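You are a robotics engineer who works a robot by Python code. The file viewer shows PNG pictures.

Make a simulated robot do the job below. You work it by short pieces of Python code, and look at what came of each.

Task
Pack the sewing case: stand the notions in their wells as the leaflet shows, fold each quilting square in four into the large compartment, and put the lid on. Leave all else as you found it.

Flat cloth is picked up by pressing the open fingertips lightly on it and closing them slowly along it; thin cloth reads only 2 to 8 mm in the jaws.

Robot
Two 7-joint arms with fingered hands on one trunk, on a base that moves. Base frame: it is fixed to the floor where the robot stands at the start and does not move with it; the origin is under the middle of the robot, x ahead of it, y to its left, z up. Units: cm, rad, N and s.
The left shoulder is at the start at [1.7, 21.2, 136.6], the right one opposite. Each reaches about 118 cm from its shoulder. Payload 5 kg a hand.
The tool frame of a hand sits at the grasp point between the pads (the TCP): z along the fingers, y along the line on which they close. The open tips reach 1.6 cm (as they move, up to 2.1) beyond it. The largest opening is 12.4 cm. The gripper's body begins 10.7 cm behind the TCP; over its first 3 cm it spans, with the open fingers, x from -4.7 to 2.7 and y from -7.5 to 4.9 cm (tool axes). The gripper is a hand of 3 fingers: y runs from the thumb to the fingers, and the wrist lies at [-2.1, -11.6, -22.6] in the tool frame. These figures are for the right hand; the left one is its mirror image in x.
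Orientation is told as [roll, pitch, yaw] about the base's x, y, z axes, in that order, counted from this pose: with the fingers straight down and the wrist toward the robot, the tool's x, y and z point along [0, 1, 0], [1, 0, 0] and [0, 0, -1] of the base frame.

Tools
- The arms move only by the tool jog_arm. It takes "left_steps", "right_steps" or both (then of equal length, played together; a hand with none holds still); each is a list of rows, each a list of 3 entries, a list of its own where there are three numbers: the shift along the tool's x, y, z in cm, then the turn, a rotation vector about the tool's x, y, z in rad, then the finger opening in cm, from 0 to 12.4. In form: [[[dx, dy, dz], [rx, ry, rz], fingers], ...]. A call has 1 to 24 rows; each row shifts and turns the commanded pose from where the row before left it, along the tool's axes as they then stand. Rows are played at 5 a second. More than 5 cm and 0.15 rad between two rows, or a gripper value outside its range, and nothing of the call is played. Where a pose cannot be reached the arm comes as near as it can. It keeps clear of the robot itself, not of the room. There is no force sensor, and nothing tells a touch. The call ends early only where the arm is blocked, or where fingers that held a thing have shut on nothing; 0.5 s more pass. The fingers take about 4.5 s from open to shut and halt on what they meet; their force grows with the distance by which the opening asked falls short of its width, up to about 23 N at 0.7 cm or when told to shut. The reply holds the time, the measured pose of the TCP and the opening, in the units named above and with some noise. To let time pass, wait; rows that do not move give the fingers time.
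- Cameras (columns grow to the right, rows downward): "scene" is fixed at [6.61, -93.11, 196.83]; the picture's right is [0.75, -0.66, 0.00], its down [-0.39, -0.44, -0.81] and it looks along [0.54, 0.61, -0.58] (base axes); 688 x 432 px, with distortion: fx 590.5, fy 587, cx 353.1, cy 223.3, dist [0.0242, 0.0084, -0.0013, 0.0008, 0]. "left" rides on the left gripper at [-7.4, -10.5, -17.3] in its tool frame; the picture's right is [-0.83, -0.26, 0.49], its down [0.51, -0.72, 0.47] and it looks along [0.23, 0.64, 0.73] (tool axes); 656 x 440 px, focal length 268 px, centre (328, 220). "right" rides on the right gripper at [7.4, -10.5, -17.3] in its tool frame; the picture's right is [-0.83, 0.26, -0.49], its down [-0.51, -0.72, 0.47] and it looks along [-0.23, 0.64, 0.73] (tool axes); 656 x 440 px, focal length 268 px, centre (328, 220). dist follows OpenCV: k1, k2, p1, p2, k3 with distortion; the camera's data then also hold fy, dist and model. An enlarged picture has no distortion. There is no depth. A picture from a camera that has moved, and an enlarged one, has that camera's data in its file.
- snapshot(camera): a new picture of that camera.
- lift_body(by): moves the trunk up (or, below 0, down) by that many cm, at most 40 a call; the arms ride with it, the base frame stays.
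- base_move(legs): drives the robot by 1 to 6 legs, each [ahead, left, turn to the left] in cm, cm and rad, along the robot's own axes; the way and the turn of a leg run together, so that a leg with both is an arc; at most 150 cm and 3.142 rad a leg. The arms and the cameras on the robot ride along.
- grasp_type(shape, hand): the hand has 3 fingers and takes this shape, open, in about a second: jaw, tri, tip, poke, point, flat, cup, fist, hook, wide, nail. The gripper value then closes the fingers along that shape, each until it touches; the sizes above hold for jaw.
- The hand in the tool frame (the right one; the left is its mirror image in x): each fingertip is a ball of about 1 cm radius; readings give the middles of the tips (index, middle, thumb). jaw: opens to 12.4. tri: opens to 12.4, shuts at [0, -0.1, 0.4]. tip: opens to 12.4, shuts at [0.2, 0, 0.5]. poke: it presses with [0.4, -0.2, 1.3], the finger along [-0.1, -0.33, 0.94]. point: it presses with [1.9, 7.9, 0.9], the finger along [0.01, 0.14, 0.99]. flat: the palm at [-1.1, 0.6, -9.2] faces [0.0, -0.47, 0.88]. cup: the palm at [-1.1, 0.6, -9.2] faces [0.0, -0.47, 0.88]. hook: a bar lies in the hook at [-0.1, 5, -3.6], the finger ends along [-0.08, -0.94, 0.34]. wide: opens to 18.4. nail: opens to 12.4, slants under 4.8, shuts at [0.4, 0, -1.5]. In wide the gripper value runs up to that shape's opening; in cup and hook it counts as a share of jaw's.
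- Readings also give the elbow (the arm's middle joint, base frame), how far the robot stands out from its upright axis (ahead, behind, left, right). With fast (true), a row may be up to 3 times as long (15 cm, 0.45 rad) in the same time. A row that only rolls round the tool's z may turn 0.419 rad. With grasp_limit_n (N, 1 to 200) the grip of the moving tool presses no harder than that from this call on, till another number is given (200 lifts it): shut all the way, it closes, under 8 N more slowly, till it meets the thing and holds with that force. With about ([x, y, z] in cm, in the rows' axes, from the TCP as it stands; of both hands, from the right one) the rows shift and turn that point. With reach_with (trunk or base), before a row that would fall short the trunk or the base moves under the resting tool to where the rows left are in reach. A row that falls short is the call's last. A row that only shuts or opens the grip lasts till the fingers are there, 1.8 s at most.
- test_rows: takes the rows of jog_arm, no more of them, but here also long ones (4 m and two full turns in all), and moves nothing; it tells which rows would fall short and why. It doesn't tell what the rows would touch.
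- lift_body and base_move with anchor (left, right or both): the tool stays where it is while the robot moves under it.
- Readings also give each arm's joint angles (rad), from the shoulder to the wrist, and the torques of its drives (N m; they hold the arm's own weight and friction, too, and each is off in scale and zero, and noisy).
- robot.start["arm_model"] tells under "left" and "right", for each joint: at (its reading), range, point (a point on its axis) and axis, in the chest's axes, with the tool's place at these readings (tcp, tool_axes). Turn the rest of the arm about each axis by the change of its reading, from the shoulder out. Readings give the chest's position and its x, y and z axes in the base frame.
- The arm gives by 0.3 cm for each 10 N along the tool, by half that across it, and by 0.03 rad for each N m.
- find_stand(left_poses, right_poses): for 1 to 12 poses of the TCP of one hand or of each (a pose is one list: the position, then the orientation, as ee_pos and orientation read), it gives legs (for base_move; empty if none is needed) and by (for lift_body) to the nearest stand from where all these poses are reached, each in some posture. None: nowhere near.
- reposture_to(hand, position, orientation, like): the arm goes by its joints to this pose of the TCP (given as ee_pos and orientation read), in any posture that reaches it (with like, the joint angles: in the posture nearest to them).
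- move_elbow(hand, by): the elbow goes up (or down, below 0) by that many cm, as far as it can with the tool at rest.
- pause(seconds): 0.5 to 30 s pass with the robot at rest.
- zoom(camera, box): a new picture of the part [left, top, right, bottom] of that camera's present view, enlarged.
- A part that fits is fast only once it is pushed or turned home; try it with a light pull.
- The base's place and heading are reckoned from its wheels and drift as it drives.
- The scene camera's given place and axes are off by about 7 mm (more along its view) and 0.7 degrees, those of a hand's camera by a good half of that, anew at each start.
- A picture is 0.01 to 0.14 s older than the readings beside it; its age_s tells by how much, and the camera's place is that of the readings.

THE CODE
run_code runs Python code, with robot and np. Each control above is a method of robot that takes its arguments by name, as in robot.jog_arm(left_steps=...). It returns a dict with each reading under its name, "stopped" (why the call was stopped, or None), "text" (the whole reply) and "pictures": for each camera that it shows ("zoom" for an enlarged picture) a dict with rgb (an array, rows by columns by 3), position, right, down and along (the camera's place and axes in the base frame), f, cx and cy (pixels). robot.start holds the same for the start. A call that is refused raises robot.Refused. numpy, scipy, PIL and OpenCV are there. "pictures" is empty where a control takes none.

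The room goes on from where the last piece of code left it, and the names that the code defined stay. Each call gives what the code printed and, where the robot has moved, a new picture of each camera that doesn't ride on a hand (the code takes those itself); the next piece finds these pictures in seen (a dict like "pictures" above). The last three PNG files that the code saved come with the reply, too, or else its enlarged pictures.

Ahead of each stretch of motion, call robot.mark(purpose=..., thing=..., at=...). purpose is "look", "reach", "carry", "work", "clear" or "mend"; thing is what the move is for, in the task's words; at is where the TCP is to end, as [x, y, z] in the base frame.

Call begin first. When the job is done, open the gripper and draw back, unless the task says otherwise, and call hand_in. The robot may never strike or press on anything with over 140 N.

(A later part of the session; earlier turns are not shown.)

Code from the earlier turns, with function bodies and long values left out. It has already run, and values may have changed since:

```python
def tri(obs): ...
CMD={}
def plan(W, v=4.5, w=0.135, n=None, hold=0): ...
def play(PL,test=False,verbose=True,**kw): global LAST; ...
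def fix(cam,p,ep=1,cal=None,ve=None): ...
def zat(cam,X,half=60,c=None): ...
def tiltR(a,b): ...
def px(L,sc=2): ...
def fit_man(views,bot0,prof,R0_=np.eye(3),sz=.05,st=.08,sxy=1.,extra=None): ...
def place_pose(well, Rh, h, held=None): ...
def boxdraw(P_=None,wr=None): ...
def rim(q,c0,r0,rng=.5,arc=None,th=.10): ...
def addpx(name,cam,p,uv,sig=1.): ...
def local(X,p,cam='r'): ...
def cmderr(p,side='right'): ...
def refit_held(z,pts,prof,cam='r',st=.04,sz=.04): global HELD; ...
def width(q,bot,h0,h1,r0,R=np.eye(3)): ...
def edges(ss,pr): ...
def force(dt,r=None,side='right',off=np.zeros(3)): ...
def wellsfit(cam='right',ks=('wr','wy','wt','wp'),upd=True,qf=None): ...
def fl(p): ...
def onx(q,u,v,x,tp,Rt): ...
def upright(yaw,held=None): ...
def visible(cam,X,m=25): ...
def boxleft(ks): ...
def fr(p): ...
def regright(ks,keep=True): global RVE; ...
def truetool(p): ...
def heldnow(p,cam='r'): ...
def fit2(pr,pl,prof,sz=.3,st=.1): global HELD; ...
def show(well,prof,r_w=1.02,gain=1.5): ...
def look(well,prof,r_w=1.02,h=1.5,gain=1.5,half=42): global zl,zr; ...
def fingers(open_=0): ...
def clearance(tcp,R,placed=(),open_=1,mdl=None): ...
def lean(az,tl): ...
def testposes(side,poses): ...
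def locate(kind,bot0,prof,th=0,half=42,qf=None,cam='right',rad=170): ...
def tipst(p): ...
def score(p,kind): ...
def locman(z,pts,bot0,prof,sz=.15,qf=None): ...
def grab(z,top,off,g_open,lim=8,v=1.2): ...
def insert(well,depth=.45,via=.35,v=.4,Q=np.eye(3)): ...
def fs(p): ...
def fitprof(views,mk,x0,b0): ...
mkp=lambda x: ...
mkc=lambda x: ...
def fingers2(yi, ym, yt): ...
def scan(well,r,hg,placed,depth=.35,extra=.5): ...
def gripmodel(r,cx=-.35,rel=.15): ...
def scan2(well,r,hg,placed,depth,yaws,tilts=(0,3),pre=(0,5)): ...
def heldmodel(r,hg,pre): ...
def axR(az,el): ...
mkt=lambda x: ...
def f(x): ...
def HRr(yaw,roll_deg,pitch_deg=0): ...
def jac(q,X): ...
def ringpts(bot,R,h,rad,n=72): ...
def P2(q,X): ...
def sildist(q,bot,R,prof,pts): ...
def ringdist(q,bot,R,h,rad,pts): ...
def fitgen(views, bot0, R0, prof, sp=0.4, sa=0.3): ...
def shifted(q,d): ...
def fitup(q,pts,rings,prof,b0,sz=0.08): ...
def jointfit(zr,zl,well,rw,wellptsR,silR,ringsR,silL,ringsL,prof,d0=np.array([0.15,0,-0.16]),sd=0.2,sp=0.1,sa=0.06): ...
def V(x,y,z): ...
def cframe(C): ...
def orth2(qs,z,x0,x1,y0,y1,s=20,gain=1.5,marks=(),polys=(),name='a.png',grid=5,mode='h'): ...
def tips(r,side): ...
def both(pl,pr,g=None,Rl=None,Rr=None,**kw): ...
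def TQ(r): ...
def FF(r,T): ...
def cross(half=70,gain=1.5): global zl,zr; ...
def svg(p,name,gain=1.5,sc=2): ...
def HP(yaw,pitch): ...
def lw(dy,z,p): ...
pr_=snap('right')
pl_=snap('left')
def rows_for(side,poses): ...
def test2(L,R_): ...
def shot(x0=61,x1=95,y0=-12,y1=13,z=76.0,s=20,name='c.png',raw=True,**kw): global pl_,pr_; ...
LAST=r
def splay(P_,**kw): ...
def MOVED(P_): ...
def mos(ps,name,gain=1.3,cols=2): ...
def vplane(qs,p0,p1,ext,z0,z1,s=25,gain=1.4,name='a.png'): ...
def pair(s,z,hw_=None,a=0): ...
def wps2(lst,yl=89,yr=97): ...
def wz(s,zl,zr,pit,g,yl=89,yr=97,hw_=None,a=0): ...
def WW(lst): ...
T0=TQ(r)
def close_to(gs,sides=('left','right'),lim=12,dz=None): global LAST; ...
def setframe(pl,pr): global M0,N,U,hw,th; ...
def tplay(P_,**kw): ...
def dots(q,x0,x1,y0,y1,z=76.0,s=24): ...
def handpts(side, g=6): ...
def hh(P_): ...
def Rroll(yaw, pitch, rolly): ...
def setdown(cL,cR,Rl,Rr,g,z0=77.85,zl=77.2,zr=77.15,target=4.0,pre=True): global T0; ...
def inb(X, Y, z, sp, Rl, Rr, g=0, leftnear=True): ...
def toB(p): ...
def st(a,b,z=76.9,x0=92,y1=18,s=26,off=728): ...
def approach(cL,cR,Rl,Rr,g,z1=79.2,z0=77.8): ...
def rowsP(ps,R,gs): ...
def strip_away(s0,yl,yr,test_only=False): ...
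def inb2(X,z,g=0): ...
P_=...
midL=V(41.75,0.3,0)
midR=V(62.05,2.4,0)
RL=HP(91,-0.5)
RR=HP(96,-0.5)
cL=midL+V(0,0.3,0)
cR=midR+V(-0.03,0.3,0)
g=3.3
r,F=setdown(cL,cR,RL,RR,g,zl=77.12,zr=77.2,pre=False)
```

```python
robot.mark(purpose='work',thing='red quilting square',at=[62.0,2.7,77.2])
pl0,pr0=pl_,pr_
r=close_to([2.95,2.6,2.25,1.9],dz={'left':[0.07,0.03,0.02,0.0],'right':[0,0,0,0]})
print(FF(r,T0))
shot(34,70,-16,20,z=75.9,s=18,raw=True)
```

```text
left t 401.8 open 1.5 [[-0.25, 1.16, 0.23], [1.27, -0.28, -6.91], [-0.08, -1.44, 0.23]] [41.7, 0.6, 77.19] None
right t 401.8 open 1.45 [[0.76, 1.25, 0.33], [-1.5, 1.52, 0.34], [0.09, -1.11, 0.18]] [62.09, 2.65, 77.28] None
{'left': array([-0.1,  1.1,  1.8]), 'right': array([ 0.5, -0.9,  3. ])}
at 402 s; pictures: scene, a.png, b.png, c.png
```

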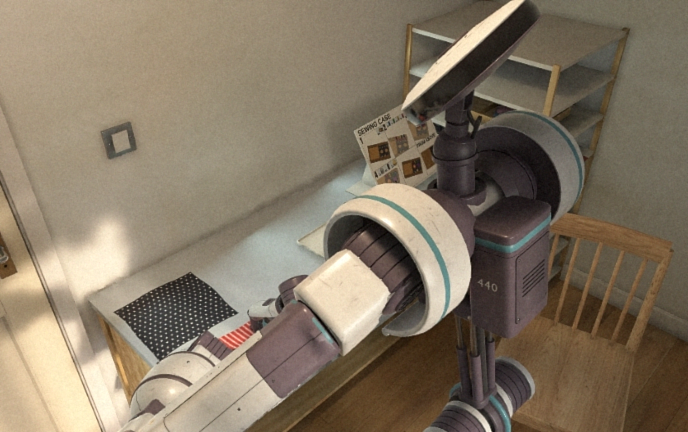

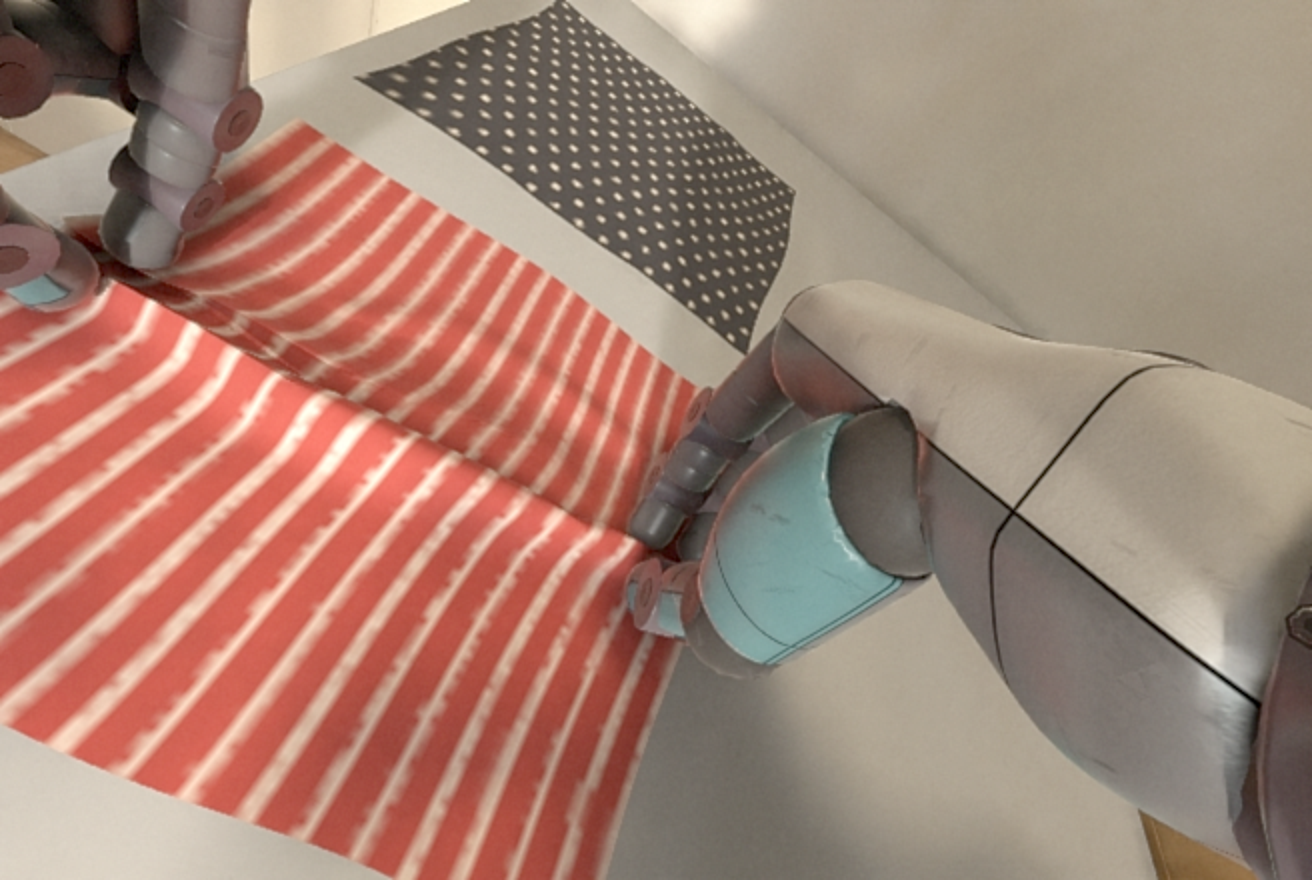

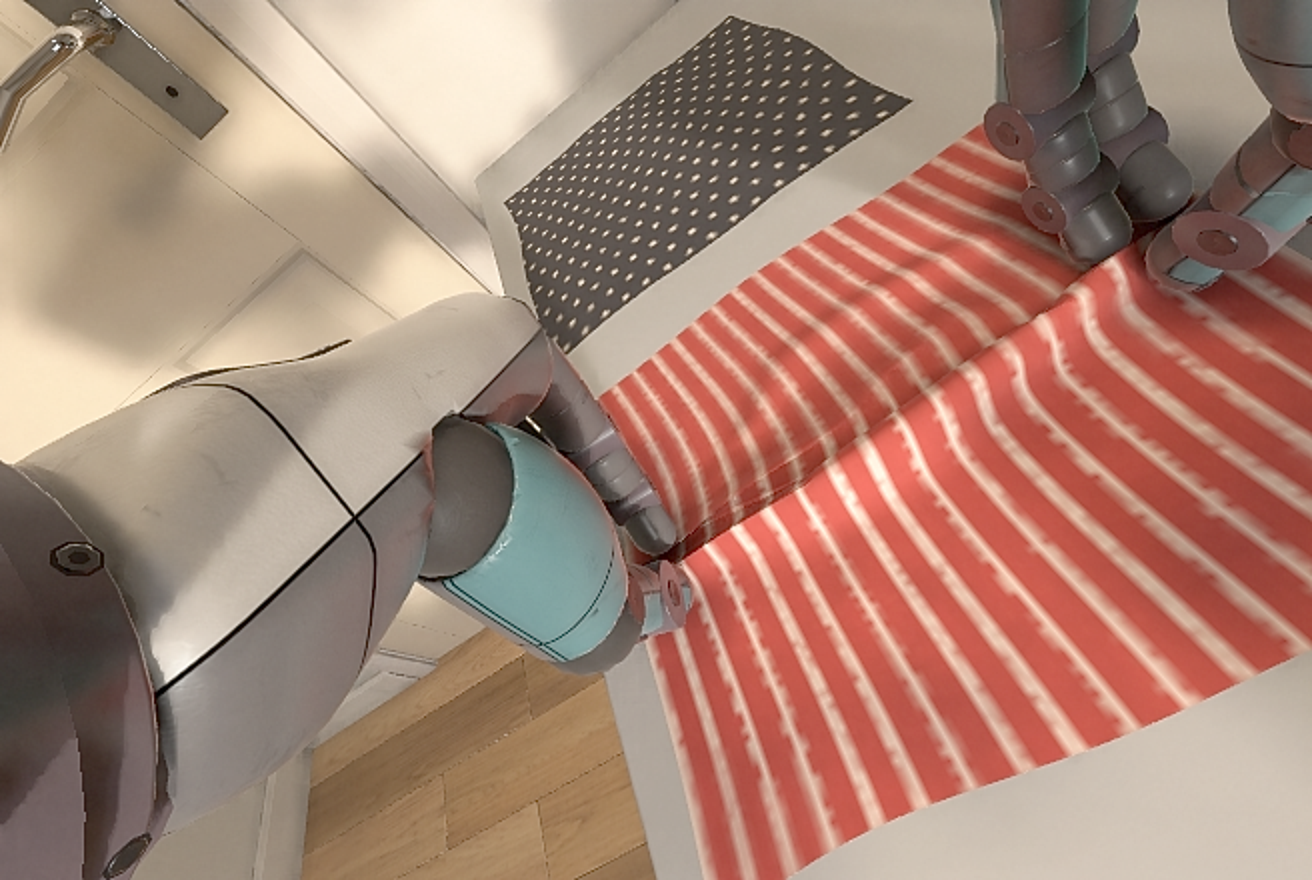

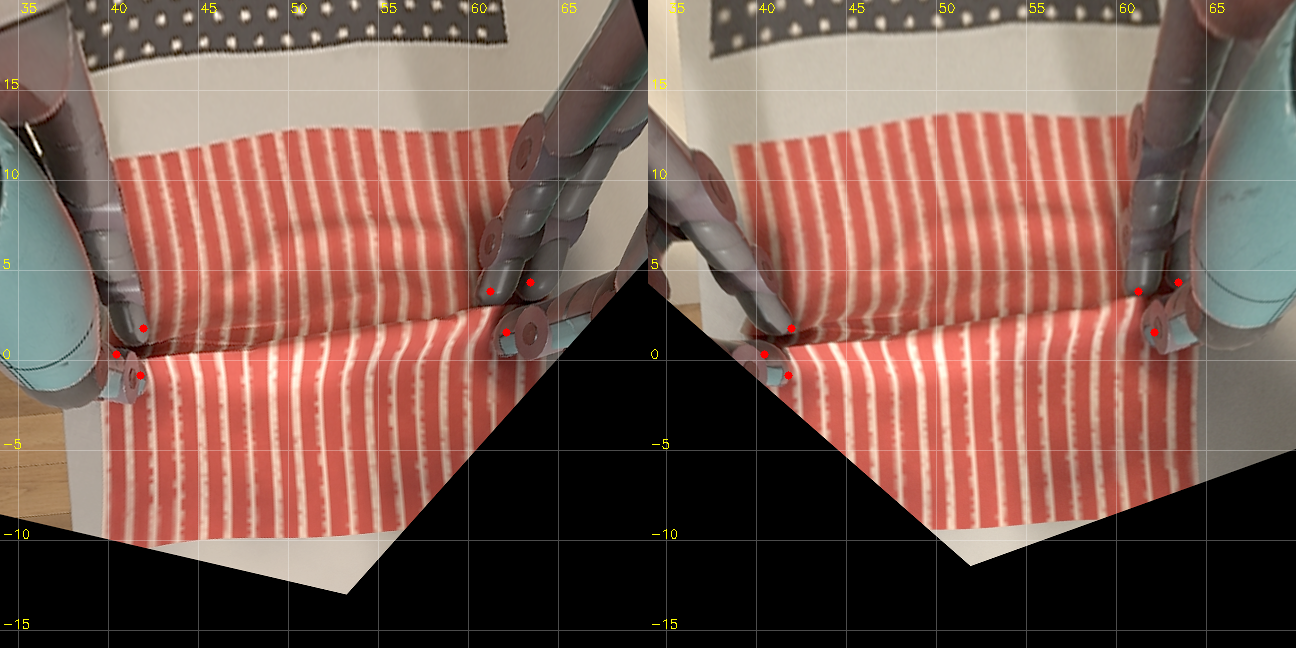

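```python
r=close_to([1.3,0,0],dz={'left':[0.03,0,0],'right':[0.05,0,0]})
cross(half=60)
shot(34,70,-16,20,z=75.9,s=18,raw=False)
```

```text
left t 403.3 open 0.65 [[-0.38, 0.76, 0.38], [1.19, -0.4, -6.97], [-0.16, -0.9, 0.15]] [41.75, 0.61, 77.2] None
right t 403.3 open 0.82 [[0.83, 0.94, 0.27], [-1.56, 1.03, 0.32], [0.13, -0.84, 0.16]] [62.1, 2.63, 77.28] None
at 405 s; pictures: scene, a.png, b.png, c.png
```

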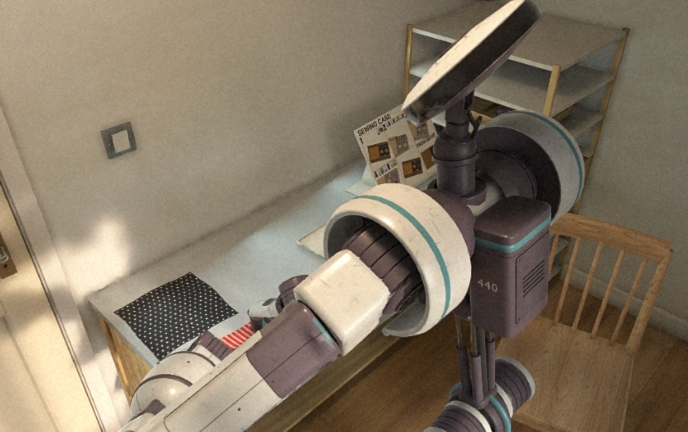

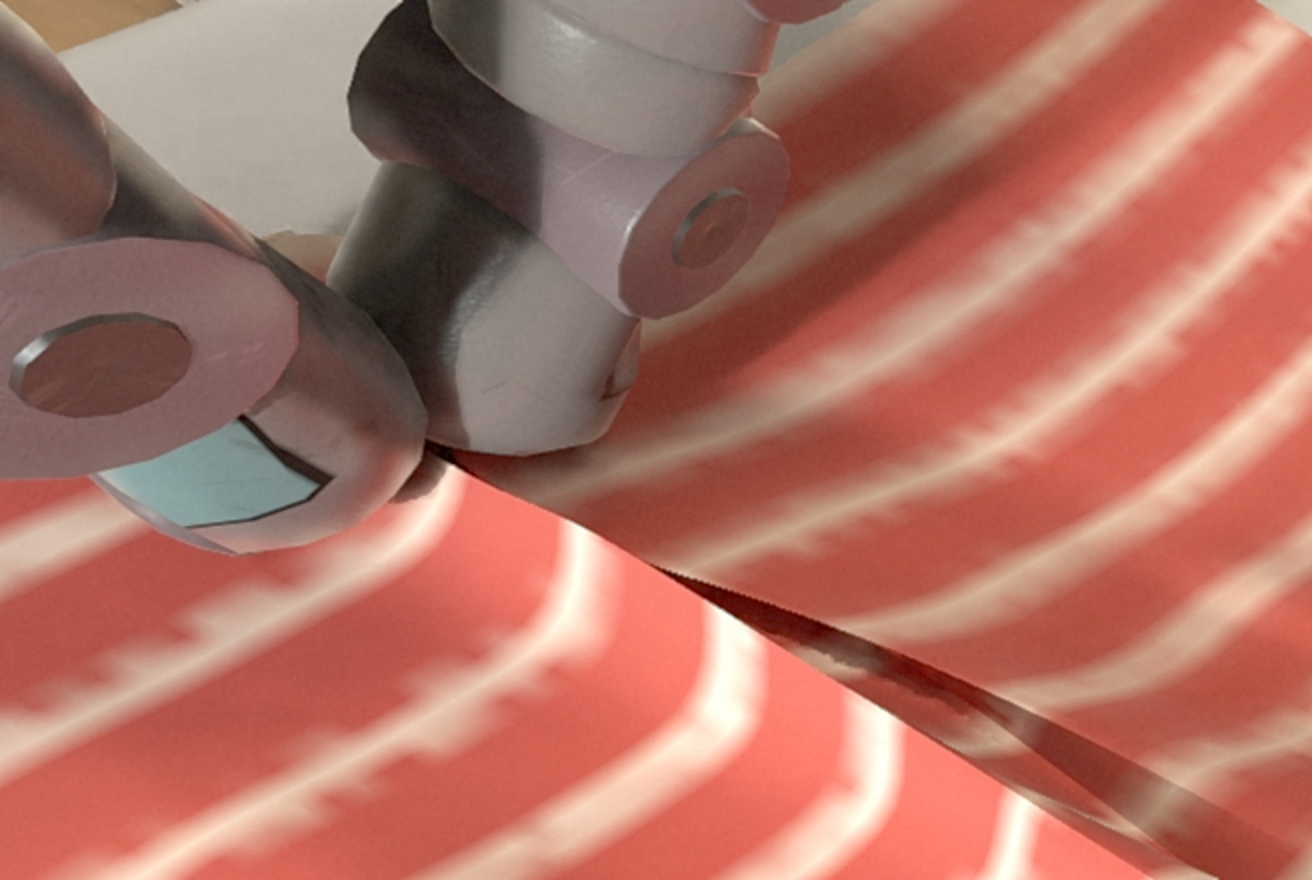

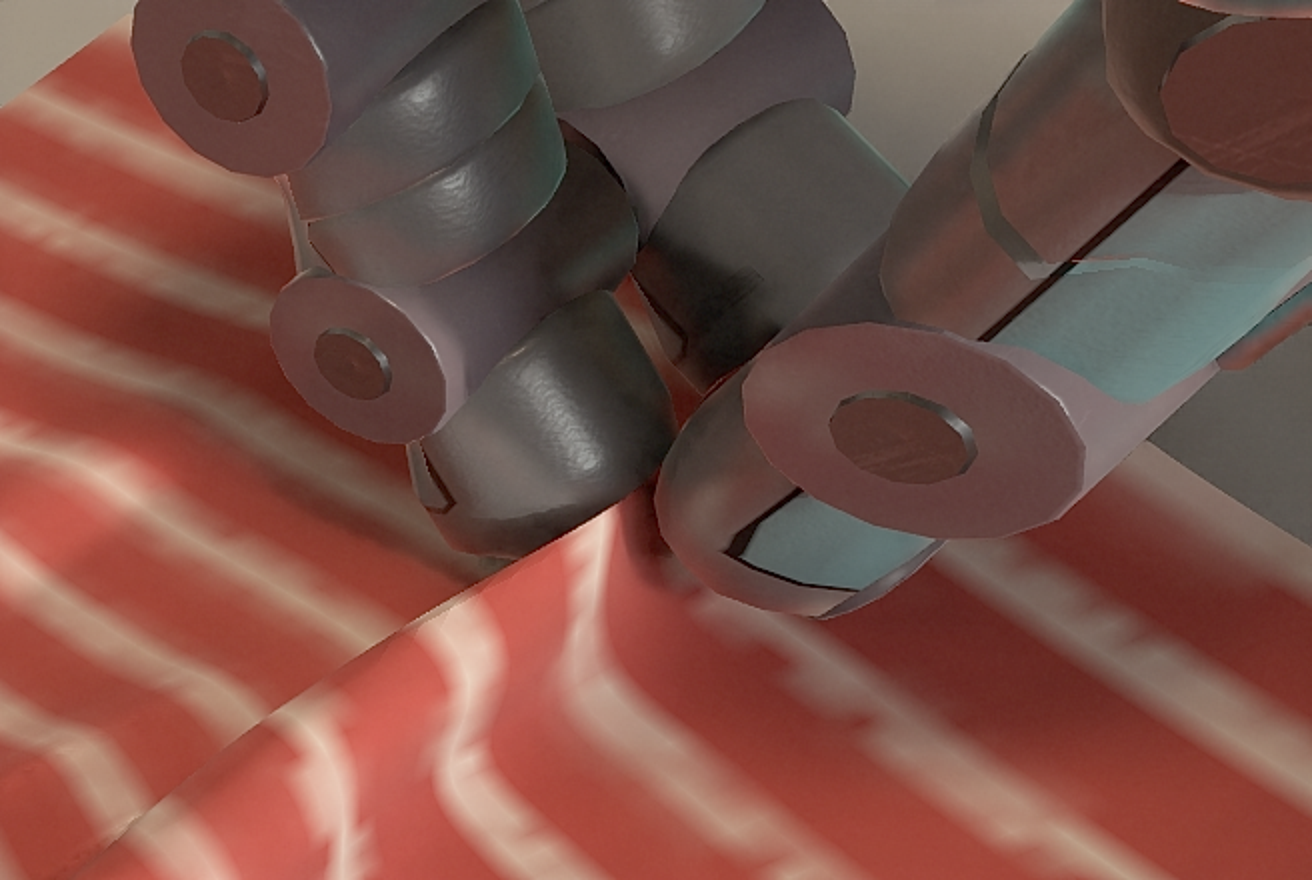

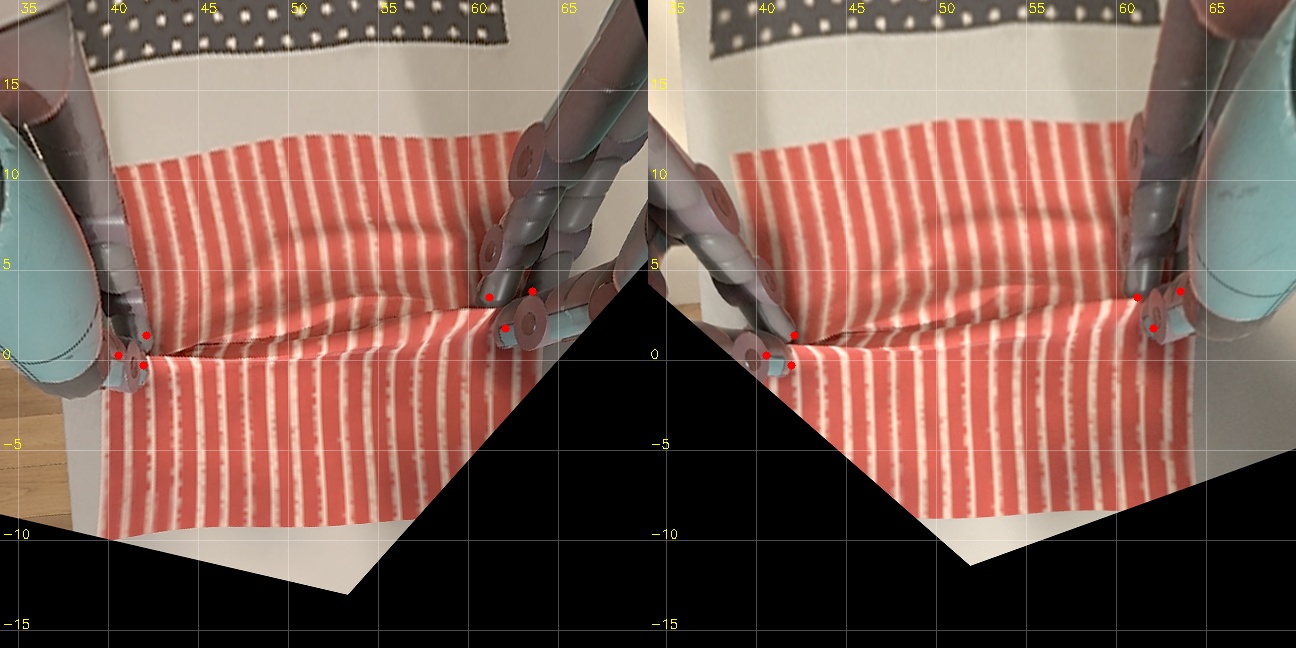

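```python
pL=CMD['left'][0].copy(); pR=CMD['right'][0].copy()
r,ok=splay(plan({'left':[(V(pL[0],pL[1],81.2),RL,0)],'right':[(V(pR[0],pR[1],81.3),RR,0)]},v=1.0))
print(r['left_fingertips'],r['right_fingertips'])
shot(34,70,-16,20,z=75.9,s=18,raw=True)
```

```text
STOP: stopped in row 6 (left hand): the held thing left the tool; the commanded pose is now the measured one {'left': ([41.75, 0.59, 80.91], 0.0), 'right': ([62.09, 2.7, 80.98], 0.47)}
[[-0.43, 0.74, 0.6], [1.21, -0.4, -6.02], [0.01, -0.73, 0.28]] [[0.85, 1.03, 0.36], [-1.5, 0.66, 0.27], [-0.03, -0.83, 0.11]]
at 409 s; pictures: scene, a.png, b.png, c.png
```

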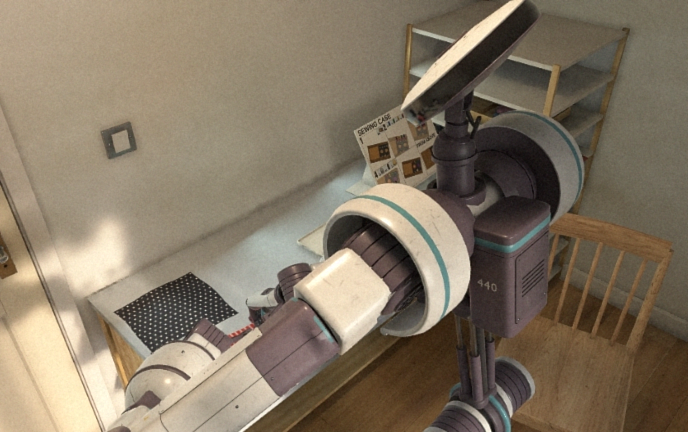

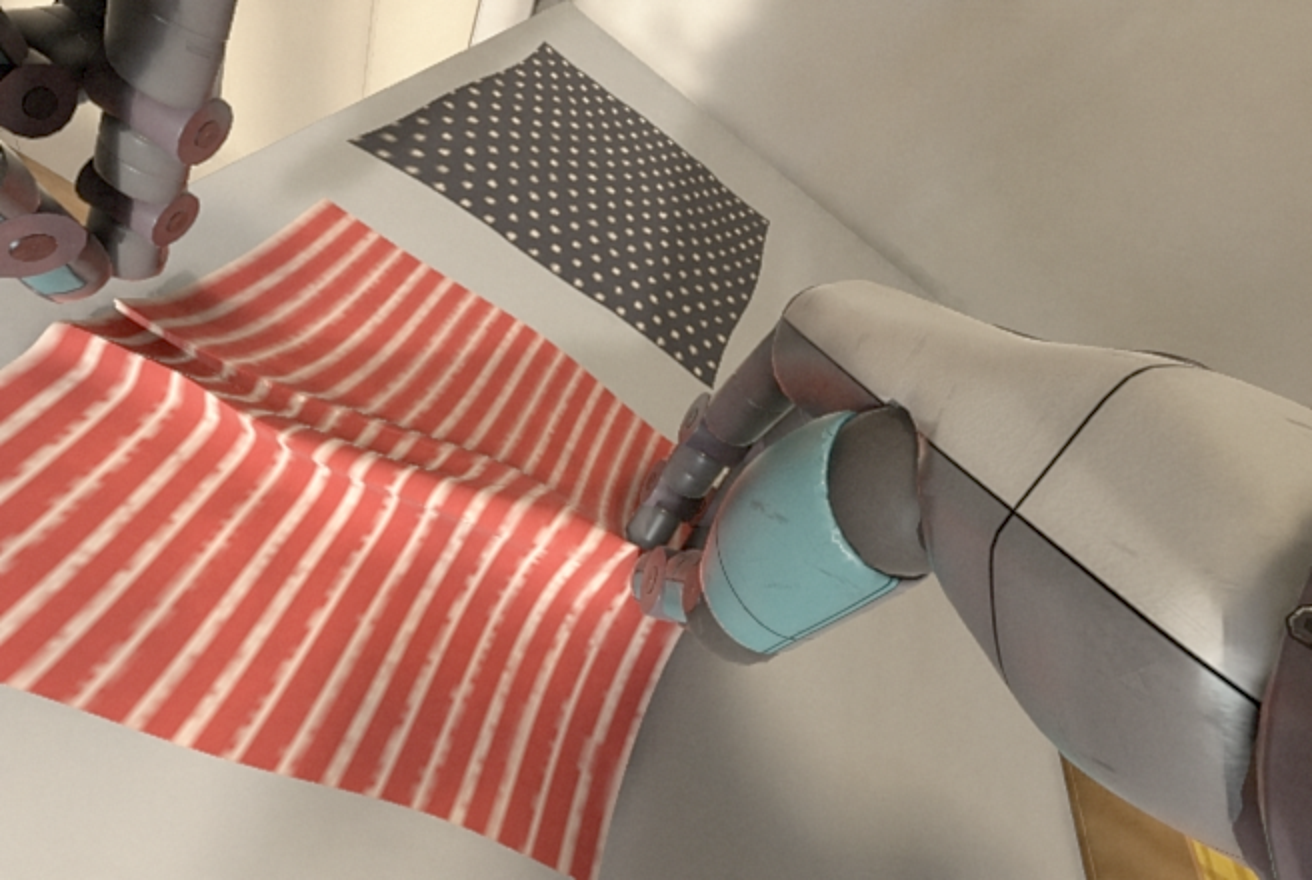

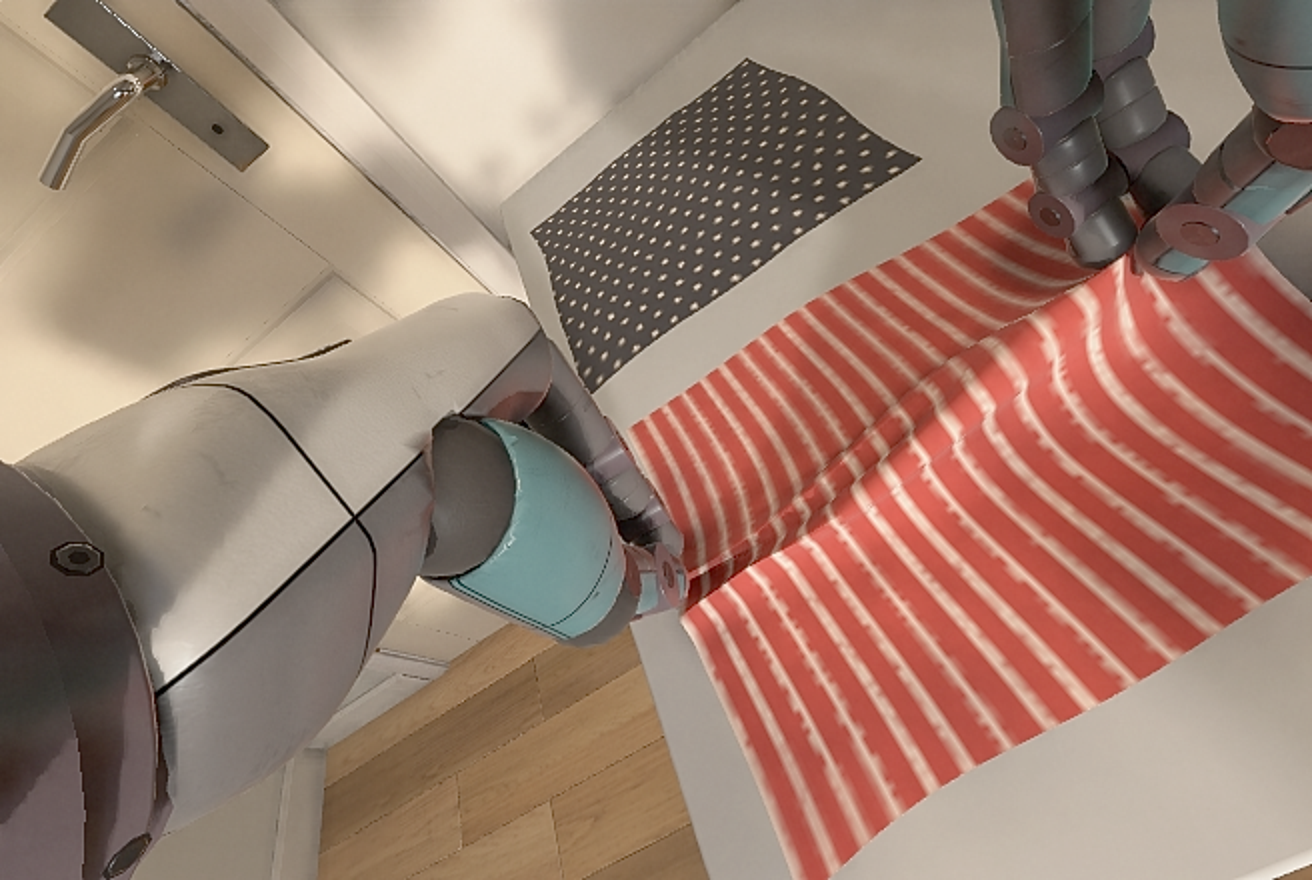

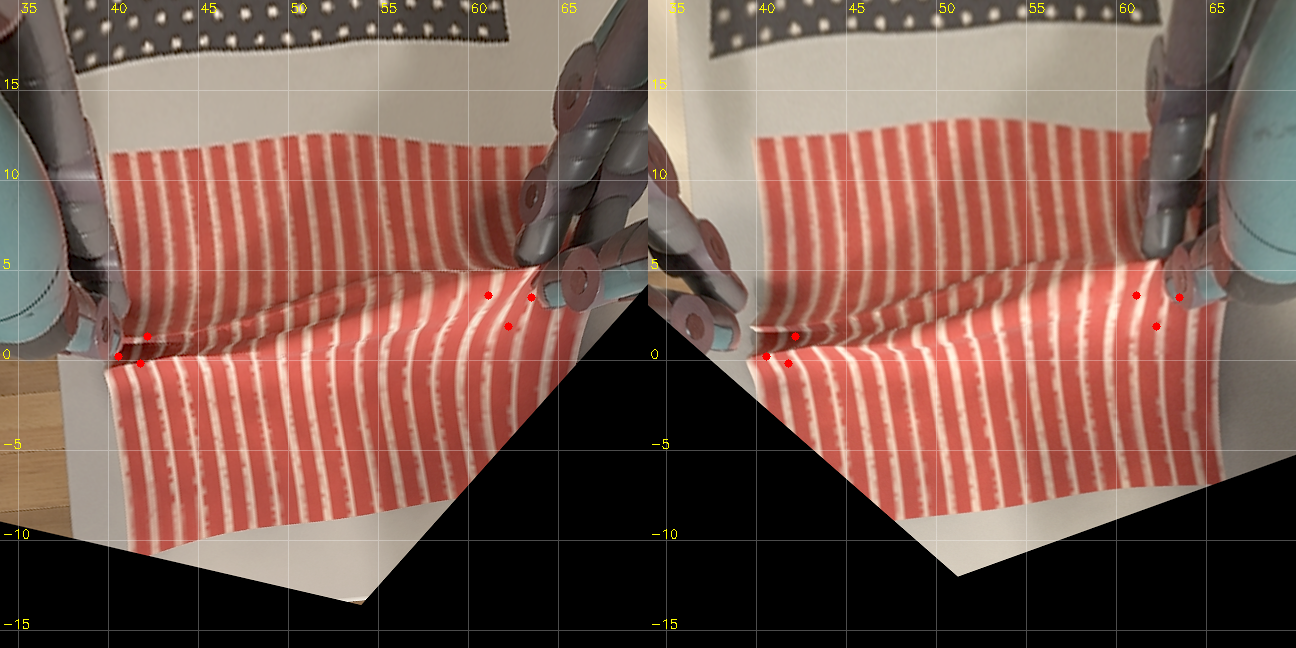

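```python
X=V(44,1,76.5)
z1=zat('right',X,half=55); z2=zat('left',X,half=55)
svg(z1,'a.png',1.3); svg(z2,'b.png',1.3)
print(CMD)
```

```text
{'left': [array([41.75,  0.59, 80.91]), array([[-1.  , -0.02,  0.  ],
       [-0.02,  1.  , -0.01],
       [-0.  , -0.01, -1.  ]]), 0.0], 'right': [array([62.09,  2.7 , 80.98]), array([[-0.99, -0.11,  0.  ],
       [-0.11,  0.99, -0.01],
       [-0.  , -0.01, -1.  ]]), 0.0]}
at 412 s; pictures: a.png, b.png
```

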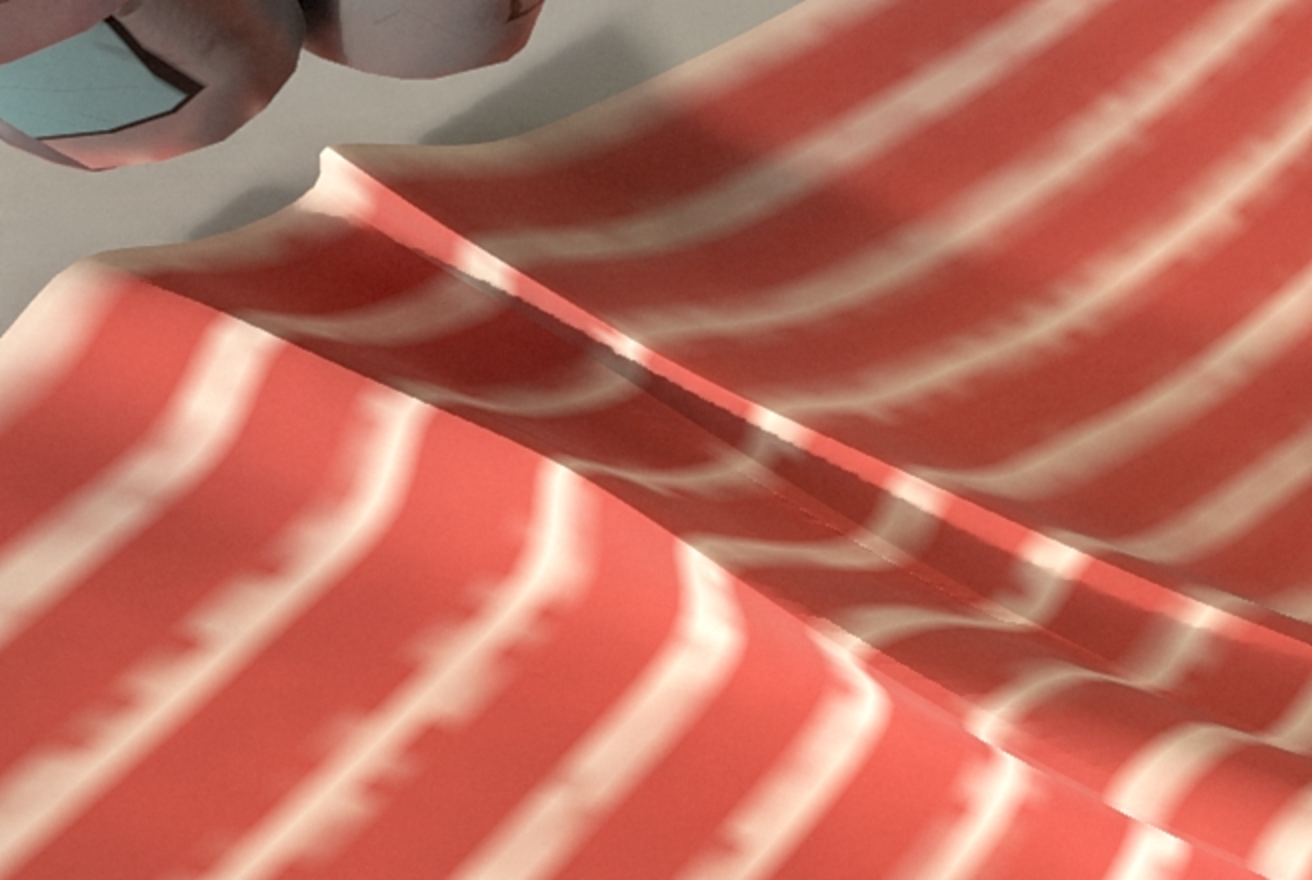

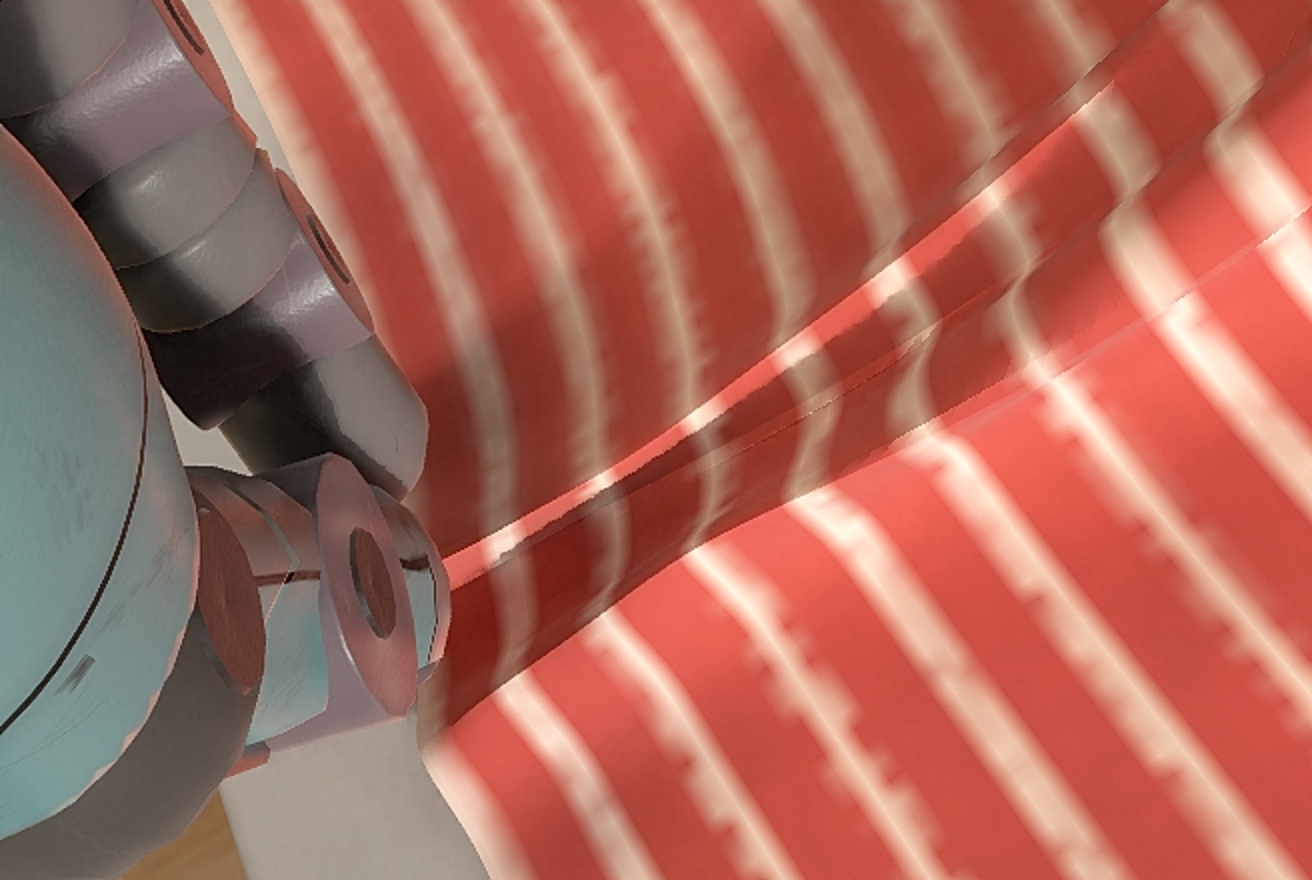

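```python
q1=fix('r',z1); q2=fix('l',z2)
for nm,(a,b) in {'near1':((250,315),(510,685)),'far1':((480,255),(505,530)),'near2':((410,395),(600,620)),'far2':((625,340),(600,478)),'val1':((370,330),(520,610)),'val2':((520,405),(620,545)),'near4':((695,545),(810,495)),'far4':((915,485),(800,345))}.items():
    print(nm,tri([(q1,a[0]/2,a[1]/2),(q2,b[0]/2,b[1]/2)]))
print(LAST['t'],LAST['left_ee_pos'],LAST['right_ee_pos'],LAST['left_opening'],LAST['right_opening'])
shot(34,70,-16,20,z=75.9,s=18,raw=False)
print(pl_['position'],pr_['position'])
```

```text
near1 (array([41.32, -0.38, 76.53]), [0.37, 0.37])
far1 (array([41.92,  1.19, 76.68]), [0.31, 0.31])
near2 (array([42.55, -0.16, 76.45]), [0.33, 0.33])
far2 (array([43.16,  1.32, 76.51]), [0.32, 0.32])
val1 (array([41.58,  0.42, 76.03]), [0.22, 0.22])
val2 (array([43.1 ,  0.41, 76.44]), [0.22, 0.22])
near4 (array([45.43, -0.27, 77.26]), [0.34, 0.34])
far4 (array([45.96,  1.48, 76.9 ]), [0.33, 0.33])
408.8 [41.75, 0.59, 80.91] [62.09, 2.7, 80.98] 0.0 0.47
[49.22 -9.59 98.27] [55.76 -8.4  98.38]
at 415 s; pictures: c.png
```

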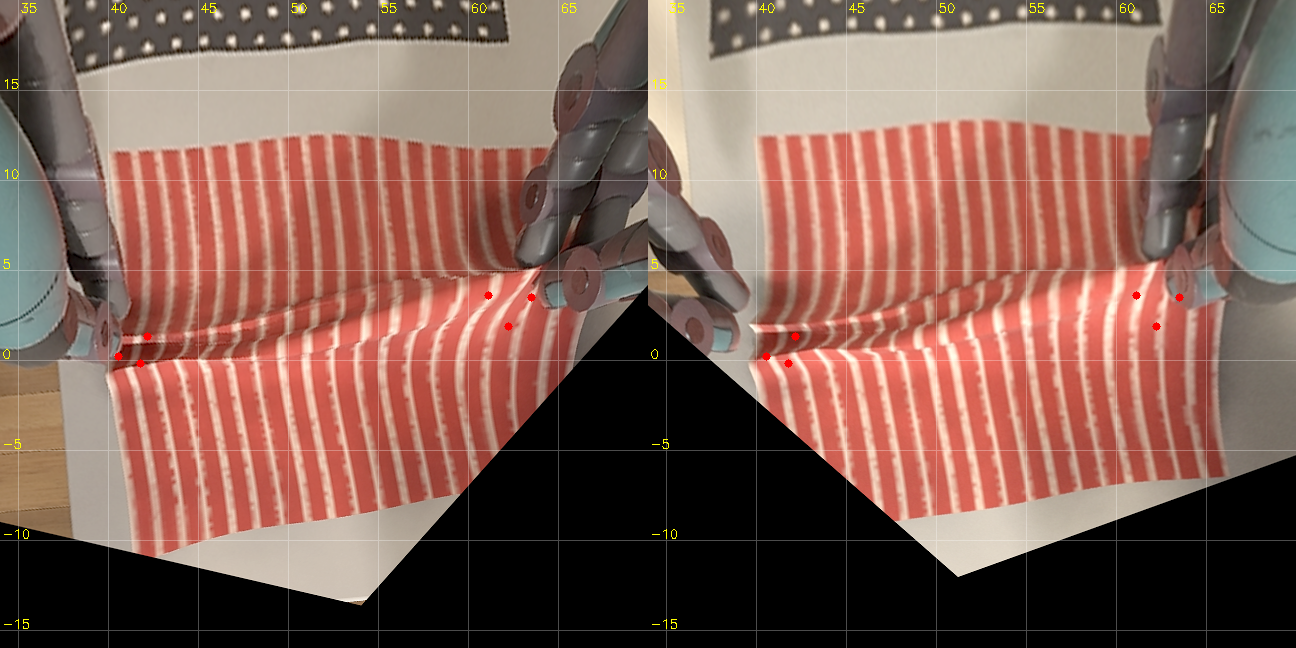

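```python
robot.mark(purpose='mend',thing='red quilting square',at=[42.4,0.35,77.1])
RL=HP(88.5,-0.5); cL=V(42.4,0.35,0); g=5.0
P_=plan({'left':[(cL+V(-0.2,0,80.3),RL,3.0),(cL+V(0,0,79.0),RL,g),(cL+V(0,0,77.85),RL,g)]},v=0.6,n=8)
print(hh(P_))
r,ok=splay(P_)
T0=TQ(LAST)
r,ok=splay(plan({'left':[(cL+V(0,0,77.1),RL,g)]},v=0.35))
print(FF(r,T0),r['left_fingertips'],tips(r,'left'),r['right_opening'])
shot(34,70,-16,20,z=75.9,s=18,raw=False)
z1=zat('right',V(43,0.5,76.5),half=70); svg(z1,'a.png',1.3)
```

```text
[0.6, 0.7, 0.7, 0.8, 0.8, 1.0, 1.1, 1.2]
left t 416.6 pos [42.38, 0.35, 77.84] err [-0.02  0.   -0.01] rot err [0.002, -0.0, 0.003] open 4.55 elbow [12.2, -40.1, 119.12] chest z 136.98
left t 417.7 pos [42.43, 0.39, 77.33] err [0.03 0.04 0.23] rot err [0.006, -0.0, 0.003] open 4.65 elbow [12.39, -40.08, 118.8] chest z 136.99
{'left': array([-0.1,  2.3,  4.7]), 'right': array([ 0.3, -0.1, -0.1])} [[-0.04, 3.55, 0.54], [1.2, -0.4, -5.73], [0.04, -3.62, 0.34]] [array([42.56,  3.93, 76.76]), array([41.22,  0.07, 83.06]), array([42.3 , -3.23, 77.02])] 0.47
at 419 s; pictures: scene, c.png, a.png
```

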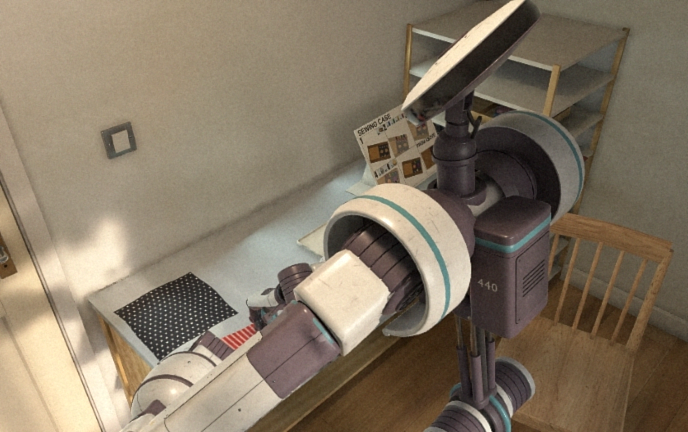

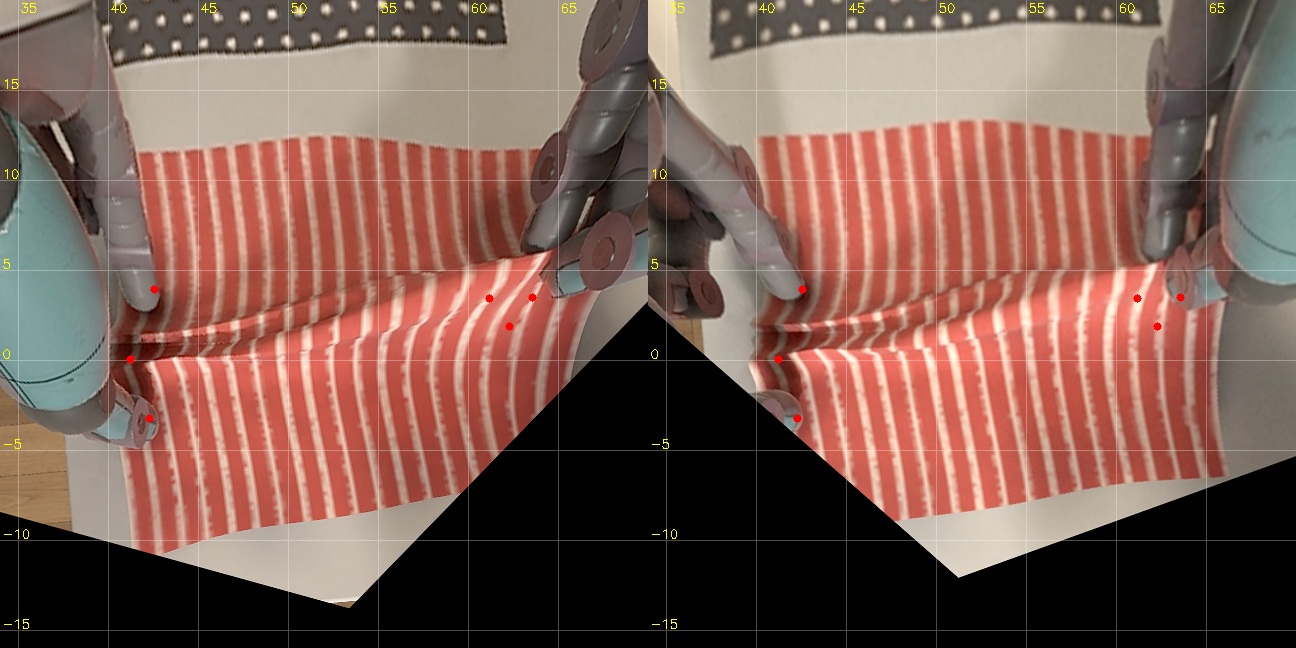

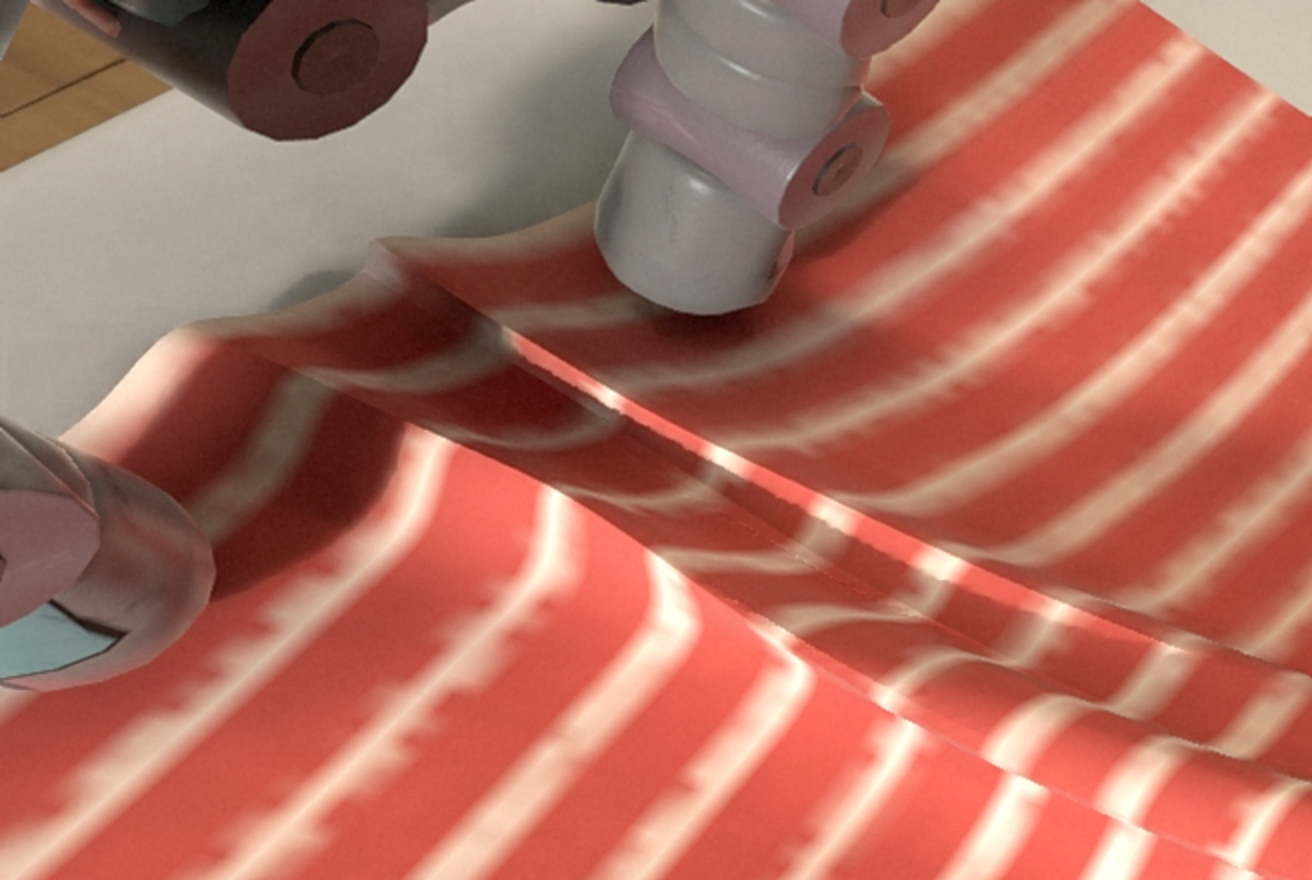

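```python
r=close_to([4.6,4.25,3.9,3.55,3.2,2.85],sides=('left',),dz={'left':[0.04,0.03,0.03,0.03,0.03,0.03]})
print(FF(r,T0))
shot(34,70,-16,20,z=75.9,s=18,raw=False)
z1=zat('right',V(43,0.5,76.5),half=70); svg(z1,'a.png',1.3)
```

```text
left t 423.4 open 2.27 [[-0.26, 1.42, 0.29], [1.3, -0.42, -6.7], [-0.14, -1.3, 0.11]] [42.37, 0.45, 77.1] None
{'left': array([-0.7,  1.6,  2.6]), 'right': array([ 0.9, -0.6,  0.4])}
at 424 s; pictures: scene, c.png, a.png
```

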